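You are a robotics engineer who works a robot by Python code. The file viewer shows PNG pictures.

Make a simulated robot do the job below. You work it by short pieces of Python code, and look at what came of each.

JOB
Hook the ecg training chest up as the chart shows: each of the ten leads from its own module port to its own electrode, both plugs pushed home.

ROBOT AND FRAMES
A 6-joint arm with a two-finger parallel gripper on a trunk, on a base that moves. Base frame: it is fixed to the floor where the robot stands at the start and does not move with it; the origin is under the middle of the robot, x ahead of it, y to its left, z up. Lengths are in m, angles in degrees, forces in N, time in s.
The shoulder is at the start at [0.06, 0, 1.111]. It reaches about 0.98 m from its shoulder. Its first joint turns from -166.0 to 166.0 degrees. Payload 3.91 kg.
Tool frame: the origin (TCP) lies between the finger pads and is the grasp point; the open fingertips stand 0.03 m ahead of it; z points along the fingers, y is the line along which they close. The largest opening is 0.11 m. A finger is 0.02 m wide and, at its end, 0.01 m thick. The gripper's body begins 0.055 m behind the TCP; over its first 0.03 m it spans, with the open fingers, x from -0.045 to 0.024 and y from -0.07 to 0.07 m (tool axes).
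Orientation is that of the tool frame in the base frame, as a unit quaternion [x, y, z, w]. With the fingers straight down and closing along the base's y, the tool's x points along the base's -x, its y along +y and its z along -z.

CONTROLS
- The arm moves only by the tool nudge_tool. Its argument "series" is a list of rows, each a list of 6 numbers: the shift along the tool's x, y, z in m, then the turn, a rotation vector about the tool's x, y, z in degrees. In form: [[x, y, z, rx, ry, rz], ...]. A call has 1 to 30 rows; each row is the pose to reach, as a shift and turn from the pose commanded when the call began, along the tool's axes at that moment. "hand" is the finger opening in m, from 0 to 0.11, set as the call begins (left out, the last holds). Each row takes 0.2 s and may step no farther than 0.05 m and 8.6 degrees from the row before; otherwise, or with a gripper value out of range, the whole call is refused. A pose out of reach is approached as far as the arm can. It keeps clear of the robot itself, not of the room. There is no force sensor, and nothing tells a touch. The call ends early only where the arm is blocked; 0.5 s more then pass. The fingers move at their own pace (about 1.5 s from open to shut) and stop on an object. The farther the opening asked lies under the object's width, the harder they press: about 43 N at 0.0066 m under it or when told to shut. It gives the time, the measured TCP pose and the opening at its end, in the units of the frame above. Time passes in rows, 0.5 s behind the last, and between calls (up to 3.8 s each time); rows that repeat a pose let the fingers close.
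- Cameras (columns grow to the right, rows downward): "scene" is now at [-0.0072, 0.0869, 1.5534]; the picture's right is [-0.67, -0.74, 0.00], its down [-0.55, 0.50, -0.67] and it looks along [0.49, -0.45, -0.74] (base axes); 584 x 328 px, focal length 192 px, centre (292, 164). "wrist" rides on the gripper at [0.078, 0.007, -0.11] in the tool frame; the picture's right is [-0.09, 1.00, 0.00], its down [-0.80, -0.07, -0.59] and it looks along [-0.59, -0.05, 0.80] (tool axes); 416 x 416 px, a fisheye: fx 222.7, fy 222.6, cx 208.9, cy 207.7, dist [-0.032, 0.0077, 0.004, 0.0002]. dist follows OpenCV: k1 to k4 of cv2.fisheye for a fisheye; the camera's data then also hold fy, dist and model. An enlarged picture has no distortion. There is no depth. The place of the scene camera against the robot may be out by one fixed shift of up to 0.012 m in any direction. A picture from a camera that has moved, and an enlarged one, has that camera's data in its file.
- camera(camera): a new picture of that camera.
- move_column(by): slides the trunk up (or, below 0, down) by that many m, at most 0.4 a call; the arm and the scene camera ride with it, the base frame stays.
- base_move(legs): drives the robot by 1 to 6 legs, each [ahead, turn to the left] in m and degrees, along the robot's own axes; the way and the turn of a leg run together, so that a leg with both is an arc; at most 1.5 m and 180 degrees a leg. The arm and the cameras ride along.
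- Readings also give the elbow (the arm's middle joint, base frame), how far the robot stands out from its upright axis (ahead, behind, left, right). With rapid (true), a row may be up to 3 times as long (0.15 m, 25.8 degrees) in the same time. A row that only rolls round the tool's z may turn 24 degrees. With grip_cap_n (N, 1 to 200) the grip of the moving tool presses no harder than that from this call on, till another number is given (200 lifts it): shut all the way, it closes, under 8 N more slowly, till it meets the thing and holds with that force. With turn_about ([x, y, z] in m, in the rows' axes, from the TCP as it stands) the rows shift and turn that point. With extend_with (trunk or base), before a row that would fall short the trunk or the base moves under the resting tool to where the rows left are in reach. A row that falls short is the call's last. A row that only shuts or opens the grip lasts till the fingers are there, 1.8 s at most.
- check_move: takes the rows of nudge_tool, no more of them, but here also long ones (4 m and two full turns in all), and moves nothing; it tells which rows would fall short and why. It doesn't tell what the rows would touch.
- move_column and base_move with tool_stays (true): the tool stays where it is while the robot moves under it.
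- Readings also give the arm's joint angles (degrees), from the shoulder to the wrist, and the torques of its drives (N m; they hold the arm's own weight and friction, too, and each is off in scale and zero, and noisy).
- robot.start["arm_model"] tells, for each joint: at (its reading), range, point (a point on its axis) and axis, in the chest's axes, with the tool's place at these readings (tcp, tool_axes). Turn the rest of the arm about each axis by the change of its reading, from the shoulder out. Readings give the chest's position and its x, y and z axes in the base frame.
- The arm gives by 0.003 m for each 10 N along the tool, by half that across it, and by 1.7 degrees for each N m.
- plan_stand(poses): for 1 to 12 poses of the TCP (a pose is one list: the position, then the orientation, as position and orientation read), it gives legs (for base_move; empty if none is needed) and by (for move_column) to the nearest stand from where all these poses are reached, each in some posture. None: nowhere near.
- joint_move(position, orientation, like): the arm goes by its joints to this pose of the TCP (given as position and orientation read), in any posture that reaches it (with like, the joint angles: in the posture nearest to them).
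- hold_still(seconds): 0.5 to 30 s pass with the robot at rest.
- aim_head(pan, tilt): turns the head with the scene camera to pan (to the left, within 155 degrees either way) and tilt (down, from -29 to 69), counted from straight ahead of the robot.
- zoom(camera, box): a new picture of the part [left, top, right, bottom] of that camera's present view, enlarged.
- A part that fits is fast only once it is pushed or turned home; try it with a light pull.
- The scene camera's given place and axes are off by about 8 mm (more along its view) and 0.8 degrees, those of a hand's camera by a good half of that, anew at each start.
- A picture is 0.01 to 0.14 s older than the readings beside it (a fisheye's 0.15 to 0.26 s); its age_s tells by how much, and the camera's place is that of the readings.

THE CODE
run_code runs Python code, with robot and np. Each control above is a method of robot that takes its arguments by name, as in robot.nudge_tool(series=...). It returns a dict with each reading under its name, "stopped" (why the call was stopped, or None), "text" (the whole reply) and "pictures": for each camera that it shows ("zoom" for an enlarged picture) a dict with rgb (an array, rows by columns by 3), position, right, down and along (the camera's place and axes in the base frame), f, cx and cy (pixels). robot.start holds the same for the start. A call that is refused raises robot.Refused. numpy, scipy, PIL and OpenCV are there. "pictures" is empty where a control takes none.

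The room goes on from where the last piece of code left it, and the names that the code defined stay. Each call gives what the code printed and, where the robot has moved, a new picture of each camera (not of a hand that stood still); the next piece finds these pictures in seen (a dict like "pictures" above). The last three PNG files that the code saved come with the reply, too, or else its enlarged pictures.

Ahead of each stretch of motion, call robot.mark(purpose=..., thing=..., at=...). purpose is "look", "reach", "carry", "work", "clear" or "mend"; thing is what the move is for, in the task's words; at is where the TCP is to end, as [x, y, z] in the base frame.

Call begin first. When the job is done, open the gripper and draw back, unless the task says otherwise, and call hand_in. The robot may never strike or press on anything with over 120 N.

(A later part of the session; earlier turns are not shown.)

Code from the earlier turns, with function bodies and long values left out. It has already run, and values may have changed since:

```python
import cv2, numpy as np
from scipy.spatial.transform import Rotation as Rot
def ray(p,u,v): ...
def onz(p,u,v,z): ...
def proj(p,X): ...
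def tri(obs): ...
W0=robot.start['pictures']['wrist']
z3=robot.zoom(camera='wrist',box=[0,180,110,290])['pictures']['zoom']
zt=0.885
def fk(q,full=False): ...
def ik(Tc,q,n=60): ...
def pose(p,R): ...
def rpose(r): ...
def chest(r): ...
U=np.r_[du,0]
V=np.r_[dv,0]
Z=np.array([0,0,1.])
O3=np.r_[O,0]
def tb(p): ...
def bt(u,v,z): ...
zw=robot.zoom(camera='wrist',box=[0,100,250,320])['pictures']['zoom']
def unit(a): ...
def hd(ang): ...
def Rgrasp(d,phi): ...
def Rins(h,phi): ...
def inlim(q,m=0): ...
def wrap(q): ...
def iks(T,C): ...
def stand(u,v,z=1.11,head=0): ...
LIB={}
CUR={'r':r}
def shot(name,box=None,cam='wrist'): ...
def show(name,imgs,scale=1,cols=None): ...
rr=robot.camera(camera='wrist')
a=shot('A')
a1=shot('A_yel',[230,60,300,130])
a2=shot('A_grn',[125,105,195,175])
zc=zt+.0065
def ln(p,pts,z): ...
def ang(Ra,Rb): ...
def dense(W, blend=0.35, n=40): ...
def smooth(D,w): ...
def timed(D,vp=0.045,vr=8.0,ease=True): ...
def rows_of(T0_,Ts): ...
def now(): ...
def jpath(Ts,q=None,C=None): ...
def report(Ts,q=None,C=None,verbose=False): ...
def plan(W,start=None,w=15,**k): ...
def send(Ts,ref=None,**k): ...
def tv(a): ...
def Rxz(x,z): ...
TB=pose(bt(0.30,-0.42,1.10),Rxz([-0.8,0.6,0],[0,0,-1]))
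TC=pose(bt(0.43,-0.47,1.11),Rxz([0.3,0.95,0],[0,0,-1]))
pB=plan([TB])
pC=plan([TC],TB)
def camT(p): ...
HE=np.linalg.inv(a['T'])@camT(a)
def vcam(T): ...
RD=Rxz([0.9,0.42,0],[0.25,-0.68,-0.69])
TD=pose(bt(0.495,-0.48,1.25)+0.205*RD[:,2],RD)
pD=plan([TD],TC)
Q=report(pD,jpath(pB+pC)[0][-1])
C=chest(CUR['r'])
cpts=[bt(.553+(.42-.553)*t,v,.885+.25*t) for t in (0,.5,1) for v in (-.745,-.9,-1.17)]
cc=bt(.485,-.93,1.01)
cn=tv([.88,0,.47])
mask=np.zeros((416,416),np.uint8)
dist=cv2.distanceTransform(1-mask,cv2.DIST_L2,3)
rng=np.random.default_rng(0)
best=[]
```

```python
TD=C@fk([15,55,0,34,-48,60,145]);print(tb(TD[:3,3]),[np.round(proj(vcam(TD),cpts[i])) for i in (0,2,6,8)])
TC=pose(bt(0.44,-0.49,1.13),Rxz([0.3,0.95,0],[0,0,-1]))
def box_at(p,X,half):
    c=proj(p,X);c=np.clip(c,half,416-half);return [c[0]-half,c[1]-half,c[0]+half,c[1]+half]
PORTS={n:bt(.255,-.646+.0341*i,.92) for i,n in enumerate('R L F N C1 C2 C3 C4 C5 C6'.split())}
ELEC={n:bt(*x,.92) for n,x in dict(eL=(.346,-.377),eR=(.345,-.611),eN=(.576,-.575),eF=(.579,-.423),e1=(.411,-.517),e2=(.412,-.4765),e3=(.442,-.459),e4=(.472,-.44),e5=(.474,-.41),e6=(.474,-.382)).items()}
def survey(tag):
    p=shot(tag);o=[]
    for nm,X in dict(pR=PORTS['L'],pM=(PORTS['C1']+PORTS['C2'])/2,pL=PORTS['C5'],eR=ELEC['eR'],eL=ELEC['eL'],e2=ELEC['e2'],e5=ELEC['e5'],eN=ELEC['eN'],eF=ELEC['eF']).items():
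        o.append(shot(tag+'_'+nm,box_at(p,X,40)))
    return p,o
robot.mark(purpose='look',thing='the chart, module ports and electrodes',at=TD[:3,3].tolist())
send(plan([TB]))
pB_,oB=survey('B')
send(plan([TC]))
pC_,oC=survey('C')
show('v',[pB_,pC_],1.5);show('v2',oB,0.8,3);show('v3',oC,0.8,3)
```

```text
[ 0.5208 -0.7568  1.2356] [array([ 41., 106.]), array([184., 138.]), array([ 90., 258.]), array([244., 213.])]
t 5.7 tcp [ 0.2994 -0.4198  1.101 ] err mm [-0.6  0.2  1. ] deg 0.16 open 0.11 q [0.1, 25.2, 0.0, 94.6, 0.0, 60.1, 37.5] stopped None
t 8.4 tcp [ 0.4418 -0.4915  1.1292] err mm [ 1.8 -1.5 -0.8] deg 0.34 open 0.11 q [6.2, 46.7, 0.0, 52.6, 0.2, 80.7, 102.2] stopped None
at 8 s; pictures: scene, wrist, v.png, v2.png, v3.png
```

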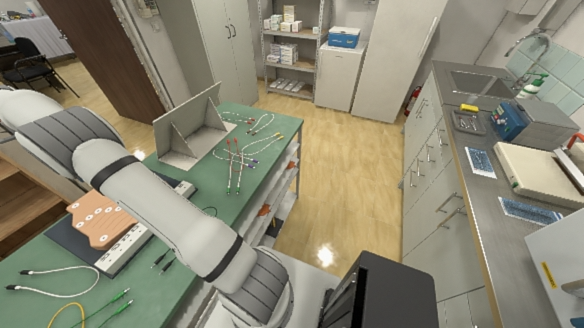

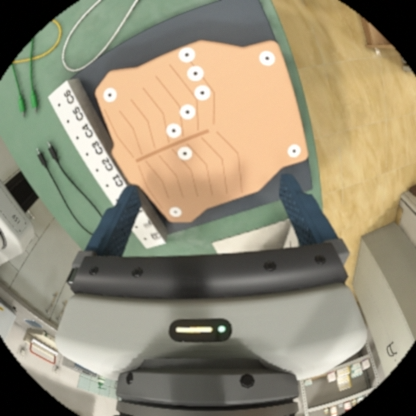

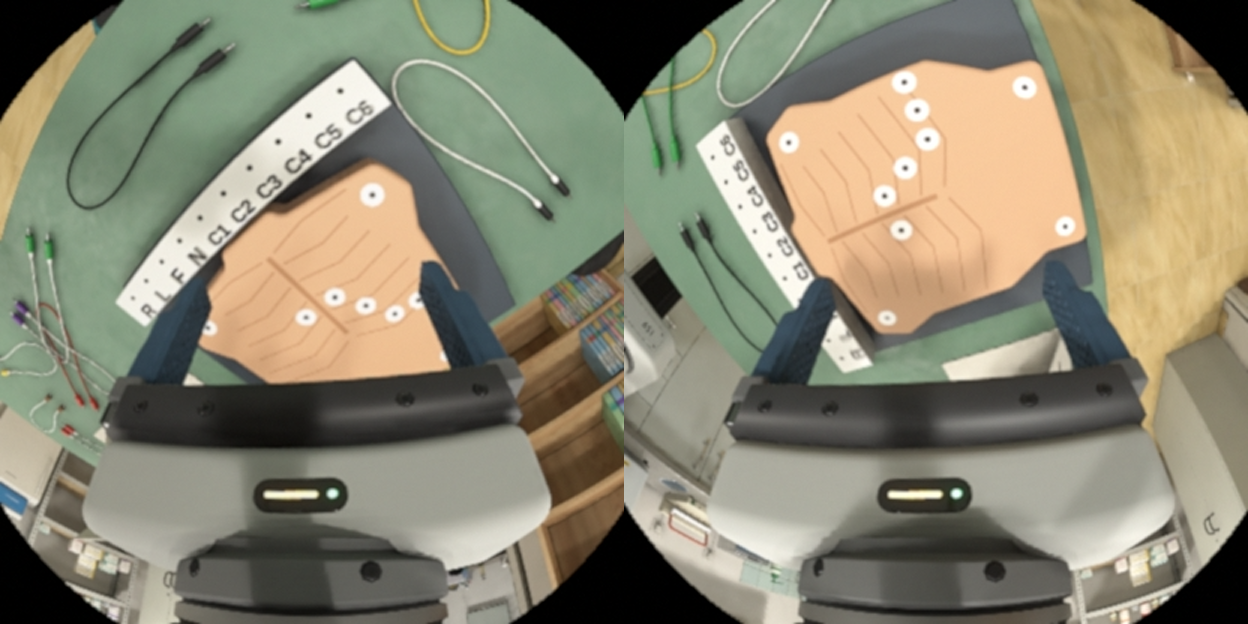

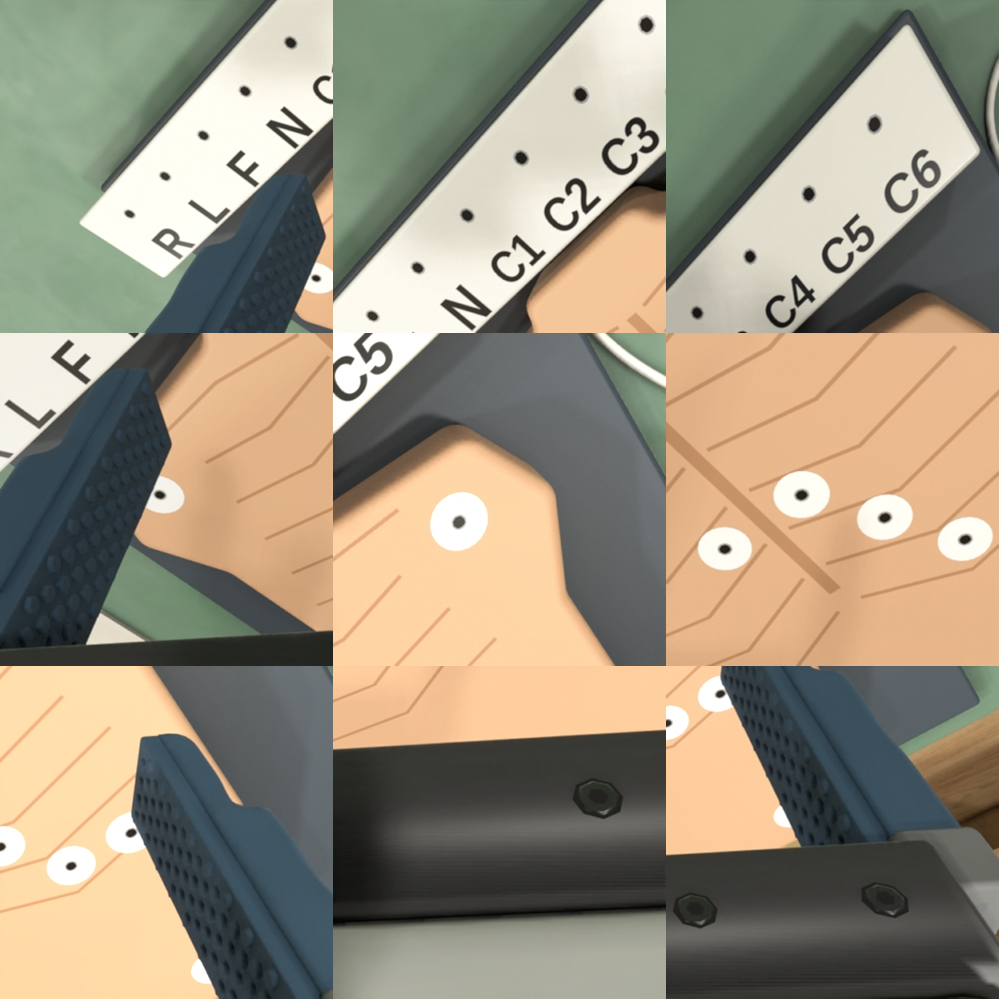

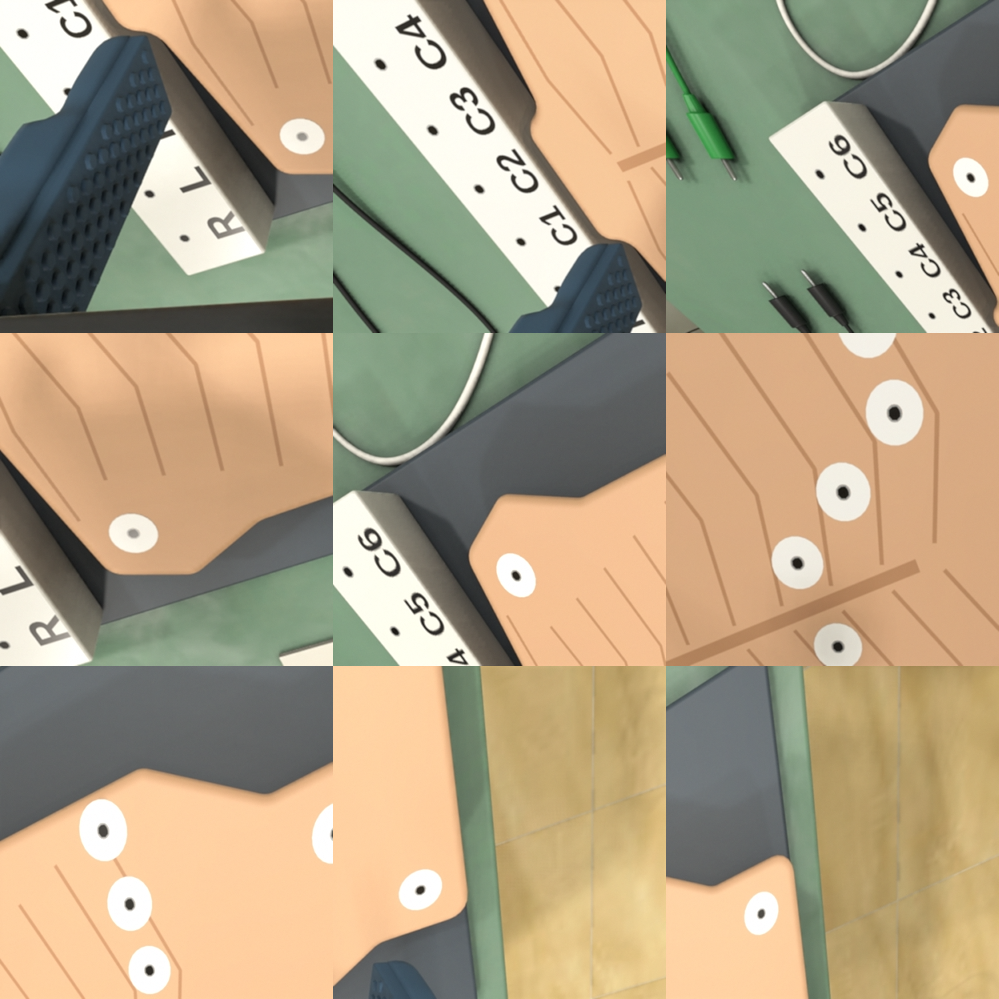

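```python
for k in ('B','B_pR','B_eF','C','C_pR','C_eF'): print(k,(np.linalg.inv(LIB[k]['T'])@camT(LIB[k]))[:3,3],LIB[k]['position'])
pD=plan([TD]);report(pD)
send(pD)
d=shot('D');d1=shot('D_chart',[30,70,270,310])
show('v',[d1],2.2)
```

```text
B [ 0.0765  0.0067 -0.1086] [ 0.5893 -0.1323  1.2094]
B_pR [ 0.0765  0.0067 -0.1086] [ 0.5893 -0.1323  1.2094]
B_eF [ 0.0765  0.0067 -0.1086] [ 0.5893 -0.1323  1.2094]
C [ 0.0779  0.0054 -0.1099] [ 0.787  -0.2584  1.2393]
C_pR [ 0.0779  0.0054 -0.1099] [ 0.787  -0.2584  1.2393]
C_eF [ 0.0779  0.0054 -0.1099] [ 0.787  -0.2584  1.2393]
10 rows; lim ok True ikerr 0.0000 maxstep [1 3 0 5 6 4 6] end [ 15  55   0  34 -48  60 145]
t 10.9 tcp [ 0.5197 -0.7562  1.2339] err mm [-1.2  0.6 -1.7] deg 0.52 open 0.11 q [14.9, 54.6, 0.0, 35.2, -48.5, 59.5, 145.4] stopped None
at 11 s; pictures: scene, wrist, v.png
```

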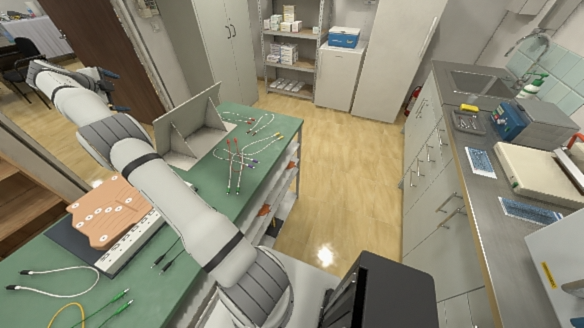

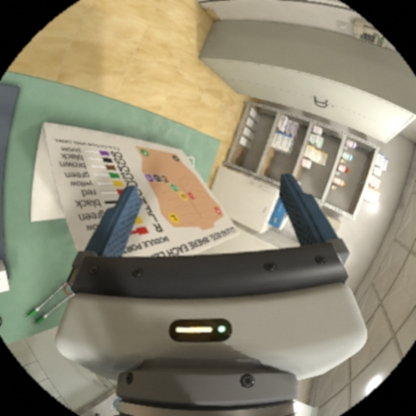

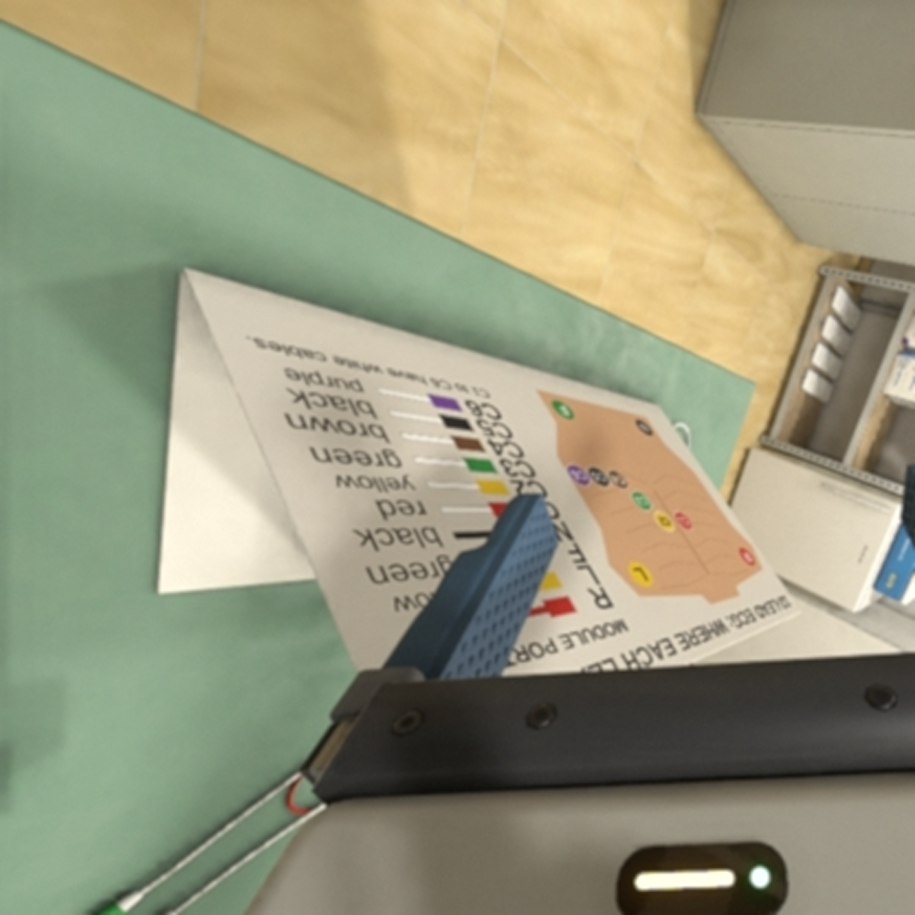

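```python
zs=[shot('D_c%d'%i,b) for i,b in enumerate([[130,135,230,235],[40,120,140,220],[70,180,170,280],[150,180,250,280]])]
def projN(p,X):
    X=X-p['position'];x,y,z=X@p['right'],X@p['down'],X@p['along']
    if p.get('model')=='fisheye':
        r=np.hypot(x,y);th=np.arctan2(r,z);k=p['dist'];td=th*(1+k[0]*th**2+k[1]*th**4+k[2]*th**6+k[3]*th**8)
        return np.stack([p['cx']+p['f']*td*x/r,p['cy']+p['fy']*td*y/r],-1)
    z=np.where(z>1e-3,z,1e-6)
    return np.stack([p['cx']+p['f']*x/z,p['cy']+p.get('fy',p['f'])*y/z],-1)
def warp(ps,X):
    o=np.zeros(X.shape[:2]+(3,),np.uint8)
    for p in ps:
        uv=(projN(p,X)-0.5).astype(np.float32);h,w=p['rgb'].shape[:2]
        m=(uv[...,0]>0)&(uv[...,0]<w-1)&(uv[...,1]>0)&(uv[...,1]<h-1)
        o[m]=cv2.remap(np.ascontiguousarray(p['rgb']),uv[...,0],uv[...,1],cv2.INTER_CUBIC)[m]
    return o
tt,vv=np.meshgrid(np.linspace(1.1,-0.1,750),np.linspace(-1.22,-0.72,1100),indexing='ij')
X=O3+(.553-.133*tt)[...,None]*U+vv[...,None]*V+(.885+.25*tt)[...,None]*Z
show('v',[warp([d,d1]+zs[::-1],X)])
show('v2',[np.rot90(zs[0]['rgb'],2)],2)
```

```text
at 11 s; pictures: v.png, v2.png
```

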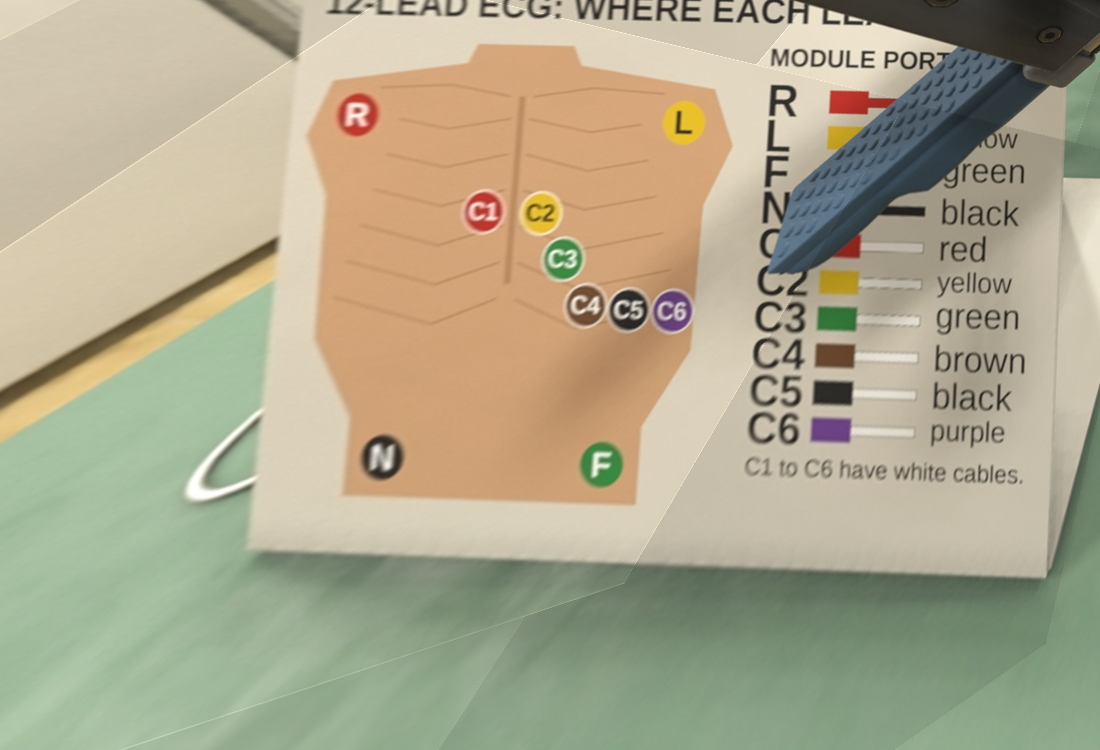

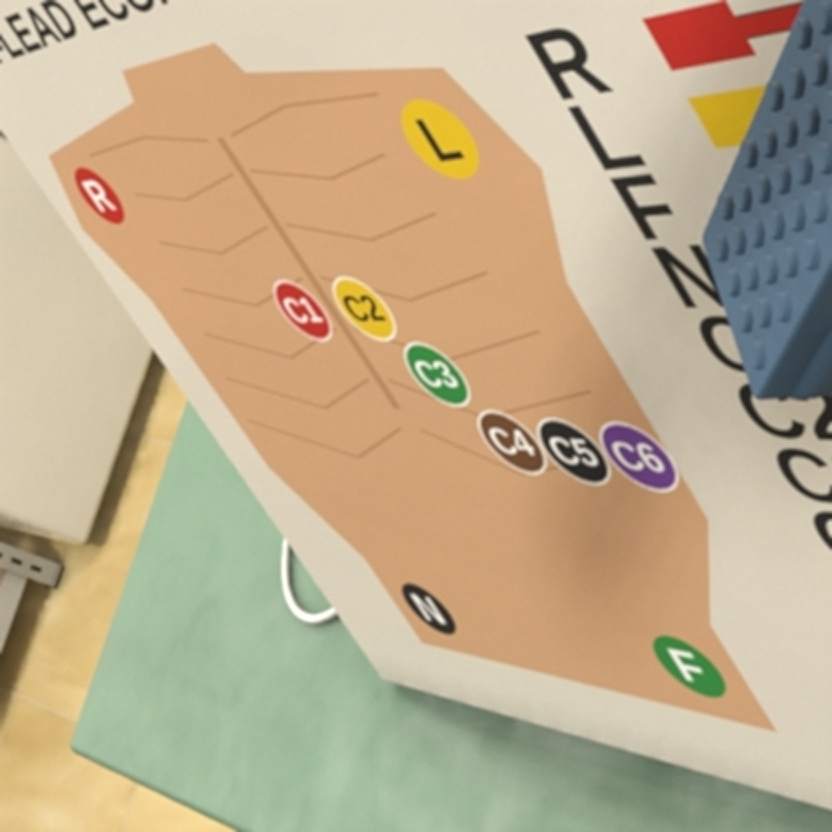

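```python
def blobs(p,rmin=1.2,rmax=14):
    g=p['rgb'].astype(np.float32).mean(2);out=[]
    bg=cv2.morphologyEx(g,cv2.MORPH_CLOSE,cv2.getStructuringElement(cv2.MORPH_ELLIPSE,(31,31)))
    dk=(bg-g)/bg
    n,lab,st,cen=cv2.connectedComponentsWithStats(((dk>0.3)&(bg>150)).astype(np.uint8))
    for i in range(1,n):
        x,y,w,h,A=st[i]
        if A<np.pi*rmin**2 or A>np.pi*rmax**2 or x<3 or y<3 or x+w>g.shape[1]-3 or y+h>g.shape[0]-3:continue
        m=(lab==i);ys,xs=np.nonzero(m);cov=np.cov(np.c_[xs,ys].T)+np.eye(2)/12;ev=np.linalg.eigvalsh(cov)
        if A/(4*np.pi*np.sqrt(ev.prod()))<0.93 or ev[1]/ev[0]>12:continue
        m2=cv2.dilate(m.astype(np.uint8),np.ones((5,5),np.uint8))>0;wt=np.clip(dk-0.12,0,None)*m2
        yy,xx=np.mgrid[:g.shape[0],:g.shape[1]]
        out.append(((wt*xx).sum()/wt.sum()+.5,(wt*yy).sum()/wt.sum()+.5,2*np.sqrt(ev[1])))
    return np.array(out).reshape(-1,3)
HOLES={**PORTS,**ELEC}
z3['T']=rpose(robot.start);zw['T']=z3['T'];LIB['W_z3']=z3
def detect(keys,tol=0.012,H=None):
    H=H or HOLES;res={}
    for k in keys:
        p=LIB[k]
        for u,v,rad in blobs(p):
            best=min(((np.linalg.norm(onz(p,u,v,X[2])-X),n) for n,X in H.items()))
            if best[0]<tol: res.setdefault(best[1],[]).append((k,u,v,best[0],rad*np.linalg.norm(H[best[1]]-p['position'])/p['f']))
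    return res
OBS={t:detect([k for k in LIB if k.startswith(t+'_')],0.016) for t in 'WABC'}
for t in OBS:
    print(t)
    for n,o in OBS[t].items():print('  ',n,[(k[2:],tb(onz(LIB[k],u,v,.92))[:2].round(4).tolist(),round(rad*1000,1)) for k,u,v,e,rad in o])
```

```text
W
A
B
   C1 [('pR', [0.2477, -0.5176], np.float64(3.1)), ('pM', [0.2477, -0.5175], np.float64(3.1))]
   N [('pR', [0.2473, -0.5521], np.float64(3.1)), ('pM', [0.2473, -0.552], np.float64(3.1))]
   F [('pR', [0.2469, -0.5866], np.float64(3.1)), ('pM', [0.2469, -0.5865], np.float64(3.1))]
   L [('pR', [0.2465, -0.6211], np.float64(3.2))]
   R [('pR', [0.2461, -0.6557], np.float64(3.2))]
   eR [('pR', [0.338, -0.6186], np.float64(2.9)), ('eR', [0.3381, -0.6186], np.float64(2.9))]
   C4 [('pM', [0.249, -0.4142], np.float64(3.3)), ('pL', [0.2491, -0.4141], np.float64(3.5))]
   C3 [('pM', [0.2486, -0.4486], np.float64(3.2)), ('pL', [0.2487, -0.4486], np.float64(3.3))]
   C2 [('pM', [0.2481, -0.483], np.float64(3.1))]
   C6 [('pL', [0.2499, -0.3453], np.float64(4.2))]
   C5 [('pL', [0.2495, -0.3797], np.float64(3.8))]
   eL [('eL', [0.3406, -0.3849], np.float64(2.9))]
   e2 [('e2', [0.4036, -0.4822], np.float64(2.7))]
   e3 [('e2', [0.4344, -0.4643], np.float64(2.8))]
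   e4 [('e2', [0.4652, -0.4464], np.float64(2.9)), ('e5', [0.4653, -0.4464], np.float64(2.7))]
   e1 [('e2', [0.4032, -0.5229], np.float64(2.7))]
   e5 [('e5', [0.4676, -0.4159], np.float64(2.8)), ('eF', [0.4676, -0.416], np.float64(2.8))]
C
   e3 [('e2', [0.4483, -0.4489], np.float64(3.7)), ('e5', [0.4483, -0.449], np.float64(3.3))]
   e2 [('e2', [0.4175, -0.4667], np.float64(3.3))]
at 11 s; pictures: none, as the robot has not moved
```

```python
for n in ('e2','e3'):
    X,e=tri([(LIB[OBS[t][n][0][0]],)+OBS[t][n][0][1:3] for t in 'BC']);print(n,tb(X),e)
def detect(keys,tol,H,**kw):
    res={}
    for k in keys:
        p=LIB[k]
        for u,v,rad in blobs(p,**kw):
            best=min(((np.linalg.norm(onz(p,u,v,X[2])-X),n) for n,X in H.items()))
            if best[0]<tol: res.setdefault(best[1],[]).append((k,u,v,best[0],rad*np.linalg.norm(H[best[1]]-p['position'])/p['f']))
    return res
zh=X[2]
H1={}
for n,Xh in HOLES.items():
    H1[n]=onz(LIB[OBS['B'][n][0][0]],*OBS['B'][n][0][1:3],zh) if n in OBS['B'] else Xh+tv([-.01,0,zh-.92])
OBS={t:detect([k for k in LIB if k.startswith(t+'_')],0.016,H1,rmin=0.8) for t in 'WABCD'}
for t in OBS:
    print(t)
    for n,o in OBS[t].items():print('  ',n,[(k[2:],tb(onz(LIB[k],u,v,zh))[:2].round(4).tolist(),round(float(rad)*1000,1)) for k,u,v,e,rad in o])
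```

```text
e2 [ 0.4123 -0.4775  0.908 ] [0.0094, 0.0094]
e3 [ 0.4445 -0.459   0.9082] [0.0094, 0.0094]
W
A
B
   C1 [('pR', [0.248, -0.5237], 3.3), ('pM', [0.248, -0.5236], 3.3)]
   N [('pR', [0.2475, -0.5596], 3.2), ('pM', [0.2475, -0.5595], 3.3)]
   F [('pR', [0.2471, -0.5955], 3.3), ('pM', [0.2471, -0.5955], 3.3)]
   L [('pR', [0.2467, -0.6315], 3.3)]
   R [('pR', [0.2462, -0.6675], 3.4)]
   eR [('pR', [0.3419, -0.6289], 3.0), ('eR', [0.342, -0.6289], 3.0)]
   C4 [('pM', [0.2493, -0.416], 3.5), ('pL', [0.2494, -0.416], 3.6)]
   C3 [('pM', [0.2488, -0.4519], 3.4), ('pL', [0.2489, -0.4519], 3.5)]
   C2 [('pM', [0.2484, -0.4877], 3.3)]
   C6 [('pL', [0.2502, -0.3444], 4.4)]
   C5 [('pL', [0.2498, -0.3802], 4.0)]
   eL [('eL', [0.3447, -0.3856], 3.0)]
   e2 [('e2', [0.4103, -0.4868], 2.8)]
   e3 [('e2', [0.4423, -0.4682], 2.9)]
   e4 [('e2', [0.4743, -0.4496], 3.0), ('e5', [0.4744, -0.4496], 2.8)]
   e1 [('e2', [0.4098, -0.5292], 2.9)]
   e5 [('e5', [0.4769, -0.4179], 2.9), ('eF', [0.4769, -0.4179], 2.9)]
C
   e6 [('e5', [0.4506, -0.387], 4.5)]
D
at 11 s; pictures: none, as the robot has not moved
```

```python
mC=dict(e1=(184.5,153.5),e2=(173.5,130.5),e3=(187.5,112),e4=(202,93),e5=(195.5,73.5),e6=(187,54.5),eL=(110,95),eR=(175.5,212),eF=(267.5,58.5),eN=(294,151))
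mB={k:(u/1.5,v/1.5) for k,(u,v) in dict(e1=(306,317),e2=(335,297),e3=(366,306),e4=(395,314),e5=(418,300),eL=(372,195),eR=(208,328)).items()}
for n in mB:
    X,e=tri([(LIB['B'],*mB[n]),(LIB['C'],*mC[n])]);print(n,tb(X),e)
```

```text
e1 [ 0.3913 -0.5154  0.939 ] [0.0029, 0.0029]
e2 [ 0.3921 -0.4774  0.9387] [0.0027, 0.0027]
e3 [ 0.4212 -0.4609  0.9389] [0.0028, 0.0028]
e4 [ 0.4496 -0.4441  0.9392] [0.0029, 0.0029]
e5 [ 0.4524 -0.4159  0.9373] [0.0028, 0.0028]
eL [ 0.3334 -0.3867  0.9379] [0.0024, 0.0024]
eR [ 0.3308 -0.6048  0.9398] [0.0027, 0.0027]
at 11 s; pictures: none, as the robot has not moved
```

```python
zh=0.938
H1={n:onz(LIB[OBS['B'][n][0][0]],*OBS['B'][n][0][1:3],zh) for n in OBS['B']}
for n in ('e6','eF','eN'):H1[n]=onz(LIB['C'],*mC[n],zh)
def blobs(p,rmin=0.8,rmax=16,thr=0.25,bgmin=120):
    g=p['rgb'].astype(np.float32).mean(2);out=[]
    bg=cv2.morphologyEx(g,cv2.MORPH_CLOSE,cv2.getStructuringElement(cv2.MORPH_ELLIPSE,(35,35)))
    dk=(bg-g)/np.maximum(bg,1);yy,xx=np.mgrid[:g.shape[0],:g.shape[1]]
    n,lab,st,cen=cv2.connectedComponentsWithStats(((dk>thr)&(bg>bgmin)).astype(np.uint8))
    for i in range(1,n):
        x,y,w,h,A=st[i]
        if A<max(4,np.pi*rmin**2) or A>np.pi*rmax**2 or x<3 or y<3 or x+w>g.shape[1]-3 or y+h>g.shape[0]-3:continue
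        m=(lab==i);ys,xs=np.nonzero(m);cov=np.cov(np.c_[xs,ys].T)+np.eye(2)/12;ev=np.linalg.eigvalsh(cov)
        if A/(4*np.pi*np.sqrt(ev.prod()))<0.9 or ev[1]/ev[0]>25:continue
        m2=cv2.dilate(m.astype(np.uint8),np.ones((3,3),np.uint8))>0;wt=np.clip(dk-0.15,0,None)*m2
        out.append(((wt*xx).sum()/wt.sum()+.5,(wt*yy).sum()/wt.sum()+.5,2*np.sqrt(ev[1])))
    return np.array(out).reshape(-1,3)
OBS={t:detect([k for k in LIB if k.startswith(t+'_')],0.011,H1) for t in 'WABC'}
for t in OBS:
    print(t)
    for n,o in OBS[t].items():print('  ',n,[(k[2:],tb(onz(LIB[k],u,v,zh))[:2].round(4).tolist(),round(float(rad)*1000,1)) for k,u,v,e,rad in o])
```

```text
W
A
B
   C1 [('pR', [0.2474, -0.5083], 3.1), ('pM', [0.2474, -0.5082], 3.1)]
   N [('pR', [0.247, -0.5406], 3.1), ('pM', [0.247, -0.5406], 3.1)]
   F [('pR', [0.2466, -0.573], 3.0), ('pM', [0.2466, -0.573], 3.0)]
   L [('pR', [0.2462, -0.6054], 3.1)]
   R [('pR', [0.2458, -0.6379], 3.2)]
   eR [('pR', [0.332, -0.6031], 2.8), ('eR', [0.3321, -0.6031], 2.8)]
   C4 [('pM', [0.2485, -0.4113], 3.3), ('pL', [0.2486, -0.4113], 3.4)]
   C3 [('pM', [0.2482, -0.4436], 3.2), ('pL', [0.2482, -0.4436], 3.2)]
   C2 [('pM', [0.2478, -0.4759], 3.2)]
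   C6 [('pL', [0.2494, -0.3467], 4.3)]
   C5 [('pL', [0.249, -0.379], 3.8)]
   eL [('eL', [0.3345, -0.3839], 2.8)]
   e2 [('e2', [0.3936, -0.4751], 2.7)]
   e3 [('e2', [0.4224, -0.4583], 2.7)]
   e4 [('e2', [0.4513, -0.4416], 2.8), ('e5', [0.4514, -0.4416], 2.6)]
   e1 [('e2', [0.3932, -0.5133], 2.6)]
   e5 [('e5', [0.4536, -0.413], 2.6), ('eF', [0.4536, -0.413], 2.8)]
C
   C1 [('pR', [0.2439, -0.514], 3.1), ('pM', [0.2439, -0.5139], 3.1)]
   N [('pR', [0.2428, -0.5459], 1.9), ('pM', [0.2428, -0.5458], 2.1)]
   eR [('pR', [0.3286, -0.6097], 2.3), ('eR', [0.3286, -0.6097], 2.3)]
   L [('pR', [0.2419, -0.6123], 2.8)]
   R [('pR', [0.2413, -0.6452], 2.7)]
   C4 [('pM', [0.2459, -0.4161], 4.0), ('pL', [0.2459, -0.4162], 4.1)]
   C3 [('pM', [0.2452, -0.4487], 3.6), ('pL', [0.2453, -0.4488], 3.7)]
   C2 [('pM', [0.2446, -0.4813], 3.3)]
   C6 [('pL', [0.2472, -0.351], 5.3), ('eL', [0.2472, -0.351], 5.3)]
   eL [('pL', [0.3328, -0.3889], 4.3), ('eL', [0.3328, -0.3889], 4.3)]
   C5 [('pL', [0.2466, -0.3836], 4.8), ('eL', [0.2466, -0.3836], 4.7)]
   e4 [('e2', [0.4496, -0.4473], 3.6), ('e5', [0.4496, -0.4474], 3.3)]
   e3 [('e2', [0.4205, -0.4641], 3.3)]
   e2 [('e2', [0.3915, -0.4809], 3.1)]
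   e1 [('e2', [0.3908, -0.5192], 2.9)]
   e6 [('e5', [0.4525, -0.3899], 4.2)]
   e5 [('e5', [0.452, -0.4186], 3.8)]
   eN [('eN', [0.5454, -0.5749], 3.1)]
   eF [('eF', [0.5476, -0.4308], 4.3)]
at 11 s; pictures: none, as the robot has not moved
```

```python
for k in ('A_mod','W_z3'):
    p=LIB[k];b=blobs(p);print(k,p['position'],p['f'],p['cx'],p['cy'])
    for u,v,rad in b:print('  ',round(u,1),round(v,1),round(rad,1),tb(onz(p,u,v,zh)))
print([k for k in LIB])
```

```text
A_mod [0.4675 0.1187 1.2442] 369.7 516.2 172.7
   312.5 167.0 2.9 [ 0.2444 -0.3979  0.938 ]
W_z3 [0.3489 0.2492 1.2439] 390.8 604.1 125.9
['A', 'A_yel', 'A_grn', 'A_blk', 'A_mod', 'B', 'B_pR', 'B_pM', 'B_pL', 'B_eR', 'B_eL', 'B_e2', 'B_e5', 'B_eN', 'B_eF', 'C', 'C_pR', 'C_pM', 'C_pL', 'C_eR', 'C_eL', 'C_e2', 'C_e5', 'C_eN', 'C_eF', 'D', 'D_chart', 'D_c0', 'D_c1', 'D_c2', 'D_c3', 'W_z3']
at 11 s; pictures: none, as the robot has not moved
```

```python
def patch(p,X,half=0.012,res=0.0002):
    n=int(half/res);g=np.arange(-n,n+1)*res;uu,vv=np.meshgrid(-g,-g,indexing='ij')   # up = +u, left = +v
    P=np.array(X)+uu[...,None]*U+vv[...,None]*V
    uv=(projN(p,P)-0.5).astype(np.float32);h,w=p['rgb'].shape[:2]
    ok=(uv[...,0]>0)&(uv[...,0]<w-1)&(uv[...,1]>0)&(uv[...,1]<h-1)
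    return cv2.remap(np.ascontiguousarray(p['rgb']),uv[...,0],uv[...,1],cv2.INTER_CUBIC,borderMode=cv2.BORDER_REPLICATE),ok,P
def finddot(p,X,tol=0.008,res=0.0002):
    im,ok,P=patch(p,X,tol+0.008,res)
    if not ok[ok.shape[0]//2,ok.shape[1]//2]:return None
    g=im.astype(np.float32).mean(2);n=g.shape[0]//2
    inner=cv2.GaussianBlur(g,(0,0),0.0012/res);gs=cv2.GaussianBlur(g,(0,0),0.0004/res)
    ring=np.full_like(g,255);rr=0.0055/res
    for t in np.linspace(0,2*np.pi,16,endpoint=False): ring=np.minimum(ring,np.roll(gs,(int(round(rr*np.sin(t))),int(round(rr*np.cos(t)))),(0,1)))
    sc=(ring-inner)/np.maximum(ring,1)*(ring>140);yy,xx=np.mgrid[-n:n+1,-n:n+1];sc[np.hypot(xx,yy)*res>tol]=0
    i,j=np.unravel_index(sc.argmax(),sc.shape)
    if sc[i,j]<0.10:return None
    ci,cj=i-n,j-n
    for it in range(4):
        rad=np.hypot(yy-ci,xx-cj)*res;m=rad<0.0048
        if not ok[m].all():return None
        bg=np.median(g[(rad>0.005)&(rad<0.006)]);lo=g[m].min()
        wt=np.clip((bg-g)/(bg-lo)-0.15,0,0.5)*m;ci,cj=(wt*yy).sum()/wt.sum(),(wt*xx).sum()/wt.sum()
    Xf=np.array(X)-ci*res*U-cj*res*V
    return proj(p,Xf),float(sc[i,j]),Xf
def observe(keys,H,tol=0.008,corr=lambda p:p):
    o={}
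    for n,X in H.items():
        c=[]
        for k in keys:
            f=finddot(corr(LIB[k]),X,tol)
            if f is not None:c.append((LIB[k]['f'],f[1],k,f[0],f[2]))
        if c:
            b=max(c,key=lambda x:x[0]*min(x[1],0.3));o[n]=(b[2],b[3],b[1],b[4])
    return o
VIEWS={t:observe([k for k in LIB if k.startswith(t+'_')],H1,0.012) for t in 'WABC'}
for t,o in VIEWS.items():print(t,{n:(np.round(1000*(tb(x[3])-tb(H1[n]))[:2],1).tolist(),round(x[2],2)) for n,x in o.items()})
```

```text
W {'C6': ([7.6, -5.0], 0.14), 'e6': ([-8.8, -2.9], 0.33)}
A {'C1': ([-4.1, 12.7], 0.38), 'N': ([-4.2, 12.4], 0.4), 'F': ([-4.2, 12.2], 0.41), 'L': ([-4.2, 12.1], 0.39), 'R': ([-4.2, 11.9], 0.36), 'eR': ([-3.3, 11.9], 0.42), 'C4': ([-4.1, 13.4], 0.25), 'C3': ([-4.1, 13.2], 0.29), 'C2': ([-4.1, 12.9], 0.34), 'C5': ([-4.1, 13.7], 0.17)}
B {'C1': ([0.1, 0.0], 0.69), 'N': ([0.1, 0.1], 0.66), 'F': ([0.1, 0.1], 0.64), 'L': ([0.1, -0.0], 0.62), 'R': ([0.1, -0.0], 0.61), 'eR': ([-2.2, -0.8], 0.18), 'C4': ([0.0, -0.0], 0.69), 'C3': ([0.0, -0.0], 0.71), 'C2': ([0.0, 0.0], 0.7), 'C6': ([0.0, 0.0], 0.68), 'C5': ([0.0, 0.0], 0.71), 'eL': ([0.0, 0.0], 0.55), 'e2': ([0.0, -0.0], 0.72), 'e3': ([0.0, -0.0], 0.72), 'e4': ([0.0, -0.0], 0.72), 'e1': ([0.0, -0.0], 0.71)}
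C {'C1': ([-3.4, -5.8], 0.68), 'L': ([-4.3, -6.9], 0.61), 'R': ([-4.5, -7.3], 0.57), 'eR': ([-3.4, -6.6], 0.33), 'C4': ([-2.6, -4.8], 0.68), 'C3': ([-2.9, -5.1], 0.68), 'C2': ([-3.2, -5.4], 0.68), 'C6': ([-2.1, -4.3], 0.68), 'C5': ([-2.4, -4.6], 0.7), 'eL': ([-1.7, -5.0], 0.68), 'e2': ([-2.1, -5.7], 0.72), 'e3': ([-1.9, -5.7], 0.73), 'e4': ([-1.8, -5.7], 0.73), 'e1': ([-2.4, -6.0], 0.72), 'e5': ([-1.6, -5.7], 0.63), 'e6': ([-0.2, -0.3], 0.59), 'eF': ([-0.1, 0.2], 0.56), 'eN': ([0.5, -0.6], 0.65)}
at 11 s; pictures: none, as the robot has not moved
```

```python
fL=shot('F_L',[100,165,168,233]);fR=shot('F_R',[258,155,326,223])
def mark_(p,pts,col=(255,0,0),s=2):
    im=cv2.resize(np.ascontiguousarray(p['rgb']),None,fx=s,fy=s,interpolation=cv2.INTER_CUBIC)
    for X in pts:
        uv=proj(p,X)*s
        if np.all(np.abs(uv)<1e4):cv2.drawMarker(im,(int(uv[0]),int(uv[1])),col,cv2.MARKER_CROSS,9,1)
    return im
HEs=[np.linalg.inv(LIB[k]['T'])@camT(LIB[k]) for k in 'ABCD']+[np.linalg.inv(rpose(robot.start))@camT(W0)]
for h in HEs:print(h[:3,3],h[:3,2],h[:3,0])
HE=HEs[-1].copy()
Tn=camT(fL)@np.linalg.inv(HE)
tp=[(Tn@np.r_[x,y,z,1])[:3] for x in(-.01,.01) for y in (-.055,.055) for z in (.03,0)]
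show('v',[mark_(fL,tp),mark_(fR,tp)])
```

```text
[ 0.0768  0.0057 -0.1103] [-0.5917 -0.0534  0.8043] [-0.0887  0.996   0.001 ]
[ 0.0765  0.0067 -0.1086] [-0.5909 -0.0511  0.805 ] [-0.088   0.9961 -0.0015]
[ 0.0779  0.0054 -0.1099] [-0.5907 -0.0512  0.8053] [-0.0858  0.9964  0.0005]
[ 0.0791  0.0069 -0.1102] [-0.5936 -0.0533  0.803 ] [-0.0915  0.9958 -0.0016]
[ 0.0779  0.0068 -0.1099] [-0.5947 -0.0522  0.8022] [-0.0886  0.996  -0.0008]
at 11 s; pictures: v.png
```

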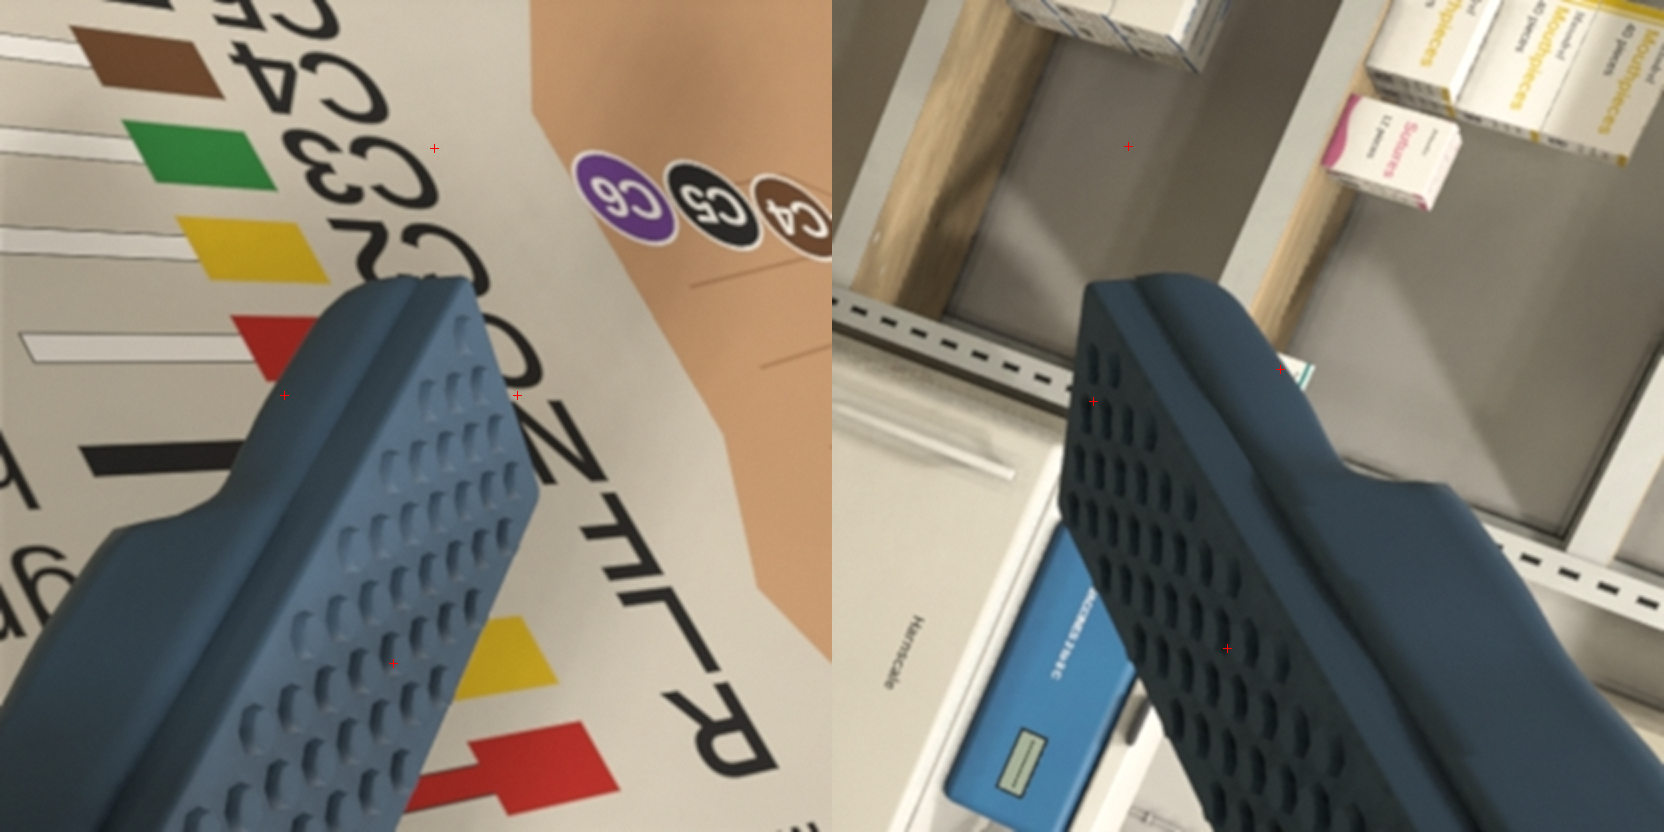

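```python
print(rr['text'],rr['taken'])
r2=robot.hold_still(seconds=0.5)
print(CUR['r']['position'],CUR['r']['orientation'],CUR['r']['joint angles'],CUR['r']['chest position']);print(r2['position'],r2['orientation'],r2['joint angles'],r2['chest position'])
p=robot.camera(camera='wrist')['pictures']['wrist'];print(p['position'],fL['position'],p['along'],fL['along'])
h=np.linalg.inv(rpose(r2))@camT(p);print(h[:3,3],h[:3,2],h[:3,0])
print((chest(r2)@fk(r2['joint angles']))[:3,3],TD[:3,3])
CUR['r']=r2
```

```text
taken 
[0.7179, -0.5917, 1.2339] [0.879, 0.112, -0.024, 0.463] [14.9, 54.6, 0.0, 35.2, -48.5, 59.5, 145.4] [0.056, -0.0006, 1.11]
[0.7179, -0.5914, 1.2341] [0.879, 0.112, -0.024, 0.463] [14.9, 54.5, 0.0, 35.3, -48.5, 59.4, 145.5] [0.0559, -0.0006, 1.11]
[ 0.7897 -0.4911  1.291 ] [ 0.7897 -0.4914  1.2908] [-0.5399 -0.7326 -0.4146] [-0.5403 -0.7324 -0.4144]
[ 0.0791  0.0069 -0.1102] [-0.5932 -0.0533  0.8033] [-0.092   0.9958 -0.0018]
[ 0.7186 -0.5914  1.2341] [ 0.7188 -0.5926  1.2356]
at 11 s; pictures: scene, wrist
```

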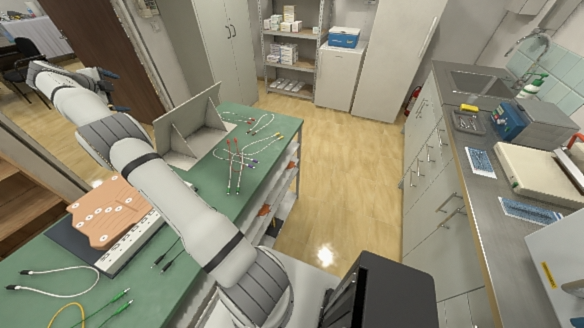

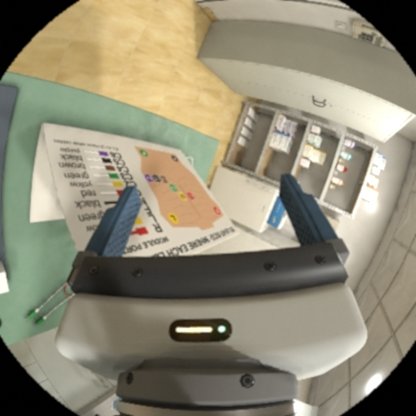

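```python
from scipy.optimize import least_squares
def v2T(v): return pose(v[:3],Rot.from_rotvec(v[3:6]).as_matrix())
def T2v(T): return np.r_[T[:3,3],Rot.from_matrix(T[:3,:3]).as_rotvec()]
def withT(p,M):
    p=dict(p);p.update(position=M[:3,3].copy(),right=M[:3,0].copy(),down=M[:3,1].copy(),along=M[:3,2].copy());return p
def ortho(M):
    M=M.copy();M[:3,:3]=Rot.from_matrix(M[:3,:3]).as_matrix();return M
HEn=pose(np.mean([h[:3,3] for h in HEs],0),Rot.from_matrix([h[:3,:3] for h in HEs]).mean().as_matrix());HEn[:3,3]=[.0778,.0066,-.1099]
VW={}
def addview(t,key,obs): VW[t]=dict(G=ortho(camT(LIB[key])),T=LIB[key]['T'],obs=obs)
for t in 'ABC':
    o={n:(x[0],x[1]) for n,x in VIEWS[t].items() if x[2]>0.24}
    addview(t,t,o)
VW['A']['obs'].update(k1=('A_blk',(303,199)),k2=('A_blk',(326,287)),g1=('A_grn',(125,135)),g2=('A_grn',(110,252)))
VW['C']['obs'].update(k1=('C_pL',(121,354)),k2=('C_pL',(171,337.5)),g1=('C_pL',(20,225)),g2=('C_pL',(85,226)))
PT=dict(H1)
for n in('k1','k2','g1','g2'):k,uv=VW['A']['obs'][n];PT[n]=onz(LIB[k],*uv,zc)
FT=[(fL,(234,139.5),1,-1),(fL,(269.5,246),-1,-1),(fR,(127.5,141.5),1,1),(fR,(113.5,256),-1,1)]
def grp(n): return 0 if n in PORTS else 1 if n in ELEC else 2
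CAL=dict(he=np.zeros(6),z=np.array([zh,zh,zc]),w=np.array([.009,.03]))
def BA(sg=(.0006,.0018),st=(.0008,.0025),verbose=True):
    names=list(PT);vs=list(VW)
    x0=np.r_[CAL['he'],CAL['z'],CAL['w'],np.ravel([PT[n][:2] for n in names]),np.ravel([VW[t].get('d',np.zeros(6)) for t in vs])]
    def unpack(x):
        he=x[:6];z=x[6:9];w=x[9:11];P={n:np.r_[x[11+2*i:13+2*i],z[grp(n)]] for i,n in enumerate(names)};o=11+2*len(names)
        return he,z,w,P,{t:x[o+6*i:o+6*i+6] for i,t in enumerate(vs)}
    def res(x,split=False):
        he,z,w,P,D=unpack(x);H=HEn@v2T(he);R={}
        R['prior']=np.r_[he[:3]/.006,he[3:]/.01,(w-[.0095,.03])/[.001,.002]]
        for t in vs:
            v=VW[t];Tt=v['G']@np.linalg.inv(HEn)@v2T(D[t]);M=Tt@H
            e1=T2v(np.linalg.inv(v['G'])@Tt@HEn);e2=T2v(np.linalg.inv(v['T'])@Tt)
            R['g'+t]=np.r_[e1[:3]/sg[0],e1[3:]/sg[1]];R['t'+t]=np.r_[e2[:3]/st[0],e2[3:]/st[1]]
            R['o'+t]=np.ravel([(proj(withT(LIB[k],M),P[n])-uv)/(0.4 if grp(n)<2 else 1.5) for n,(k,uv) in v['obs'].items()])
        R['f']=np.ravel([(proj(withT(p,H),[sx*w[0],sy*.055,w[1]])-uv)/3 for p,uv,sx,sy in FT])
        return R if split else np.concatenate(list(R.values()))
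    s=least_squares(res,x0,x_scale=1e-3,loss='soft_l1',f_scale=2.0)
    he,z,w,P,D=unpack(s.x);CAL.update(he=he,z=z,w=w,H=HEn@v2T(he));PT.update(P)
    for t in vs:VW[t]['d']=D[t];VW[t]['M']=VW[t]['G']@np.linalg.inv(HEn)@v2T(D[t])@CAL['H']
    sd=np.sqrt(np.diag(np.linalg.inv(s.jac.T@s.jac)))
    print('he mm',1000*he[:3],'deg',np.degrees(he[3:]),'sd',1000*sd[:3],np.degrees(sd[3:6]));print('cam in tool',CAL['H'][:3,3],'z',z,sd[6:9],'w',w,sd[9:11])
    if verbose:
        for k,e in res(s.x,True).items():print(k,np.round(e,1) if len(e)<=8 else 'rms %.2f max %.1f n %d'%(np.sqrt((e**2).mean()),np.abs(e).max(),len(e)//2))
BA()
def corr(p): return withT(p,ortho(camT(p))@v2T(CAL['he']))
o=observe(['W_z3'],{n:PT[n] for n in HOLES},0.006,corr);print({n:(np.round(1000*(tb(x[3])-tb(PT[n]))[:2],1).tolist(),round(x[2],2)) for n,x in o.items()})
for n in PT:print(n,tb(PT[n]))
```

```text
he mm [ 1.0887 -6.5048 -6.7668] deg [ 0.3173 -0.1607  0.0083] sd [0.4099 1.1947 1.6654] [0.0813 0.1072 0.1127]
cam in tool [ 0.0869  0.0085 -0.1115] z [0.9259 0.9257 0.8846] [0.0022 0.0021 0.0022] w [0.0095 0.0302] [0.0003 0.0019]
prior [ 0.2 -1.1 -1.1  0.6 -0.3  0.  -0.   0.1]
gA [ 0.5 -0.6 -0.5  0.1 -0.2  0.6]
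tA [-0.6 -0.9 -0.4  0.4  0.3  0.5]
oA rms 0.24 max 0.6 n 13
gB [-0.2  0.4 -1.2 -0.6 -0.6  0.8]
tB [-1.2 -0.1  0.8 -0.4  0.3  0.6]
oB rms 0.14 max 0.2 n 15
gC [ 0.3 -0.5  0.3 -0.1  1.  -0.6]
tC [ 0.4 -0.7  0.6  0.   0.8 -1.9]
oC rms 0.24 max 0.9 n 22
f [-0.1  0.2  0.4  0.9 -0.  -0.1  0.1 -1. ]
{'L': ([-1.6, 1.2], 0.48), 'F': ([-1.7, 1.1], 0.48), 'N': ([-1.7, 1.0], 0.48), 'C1': ([-1.7, 0.9], 0.47), 'C2': ([-1.7, 0.9], 0.47), 'C3': ([-1.7, 0.8], 0.48), 'C4': ([-1.8, 0.8], 0.48), 'C5': ([-1.9, 0.7], 0.47), 'C6': ([-1.9, 0.7], 0.48), 'eL': ([-1.6, 0.6], 0.41), 'eR': ([-1.4, 0.9], 0.44), 'eN': ([-1.3, 0.9], 0.29), 'eF': ([-1.5, 0.8], 0.28), 'e1': ([-1.4, 0.8], 0.39), 'e2': ([-1.5, 0.7], 0.39), 'e3': ([-1.5, 0.7], 0.37), 'e4': ([-1.4, 0.7], 0.34), 'e5': ([-1.4, 0.8], 0.33)}
C1 [ 0.2394 -0.5081  0.9259]
N [ 0.2388 -0.5421  0.9259]
F [ 0.2383 -0.5761  0.9259]
L [ 0.2378 -0.6102  0.9259]
R [ 0.2372 -0.6443  0.9259]
eR [ 0.3278 -0.6076  0.9257]
C4 [ 0.241  -0.4062  0.9259]
C3 [ 0.2405 -0.4401  0.9259]
C2 [ 0.2399 -0.4741  0.9259]
C6 [ 0.2421 -0.3382  0.9259]
C5 [ 0.2416 -0.3722  0.9259]
eL [ 0.3315 -0.3776  0.9257]
e2 [ 0.393  -0.4736  0.9257]
e3 [ 0.4233 -0.4561  0.9257]
e4 [ 0.4536 -0.4386  0.9257]
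e1 [ 0.3924 -0.5137  0.9257]
e5 [ 0.4562 -0.4087  0.9257]
e6 [ 0.4566 -0.3787  0.9257]
eF [ 0.5561 -0.4214  0.9257]
eN [ 0.5536 -0.5715  0.9257]
k1 [ 0.0982 -0.366   0.8846]
k2 [ 0.1379 -0.3713  0.8846]
g1 [ 0.113  -0.2916  0.8846]
g2 [ 0.1495 -0.3069  0.8846]
at 11 s; pictures: none, as the robot has not moved
```

```python
addview('W','W_z3',{n:(x[0],x[1]) for n,x in o.items()});BA(verbose=False)
zt=CAL['z'][2]-0.00635;zc=CAL['z'][2];zh=CAL['z'][:2].mean()
s0=shot('S',cam='scene');s1=shot('S_1',[195,130,292,185],'scene');s2=shot('S_2',[205,100,302,155],'scene');s3=shot('S_3',[195,155,292,210],'scene');s4=shot('S_4',[0,255,130,328],'scene');s5=shot('S_5',[60,175,190,275],'scene')
show('v',[s1],2.5);show('v2',[s2,s4],1.6,1)
def topmap(ps,z,u=(-0.03,0.66),v=(-1.42,0.03),res=0.001):
    uu,vv=np.meshgrid(np.arange(u[1],u[0],-res),np.arange(v[1],v[0],-res),indexing='ij')
    im=warp(ps,O3+uu[...,None]*U+vv[...,None]*V+z*Z)
    for a_ in np.arange(np.ceil(u[0]*10)/10,u[1],0.1):
        y=int(round((u[1]-a_)/res));cv2.line(im,(0,y),(12,y),(255,255,0),1);cv2.putText(im,'%.1f'%a_,(14,y+4),0,0.4,(255,255,0),1)
    for b_ in np.arange(np.ceil(v[0]*10)/10,v[1],0.1):
        x=int(round((v[1]-b_)/res));cv2.line(im,(x,im.shape[0]-12),(x,im.shape[0]),(255,255,0),1);cv2.putText(im,'%.1f'%b_,(x-14,im.shape[0]-15),0,0.4,(255,255,0),1)
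    return im
show('v3',[topmap([s0,s5,s4,s3,s2,s1],zt+0.003)])
```

```text
he mm [ 0.9203 -6.5083 -6.9107] deg [ 0.3266 -0.1117 -0.0442] sd [0.3271 1.1874 1.6629] [0.066 0.077 0.084]
cam in tool [ 0.087   0.0083 -0.1116] z [0.9253 0.9252 0.884 ] [0.0021 0.0021 0.0022] w [0.0095 0.0302] [0.0003 0.0019]
at 11 s; pictures: v.png, v2.png, v3.png
```

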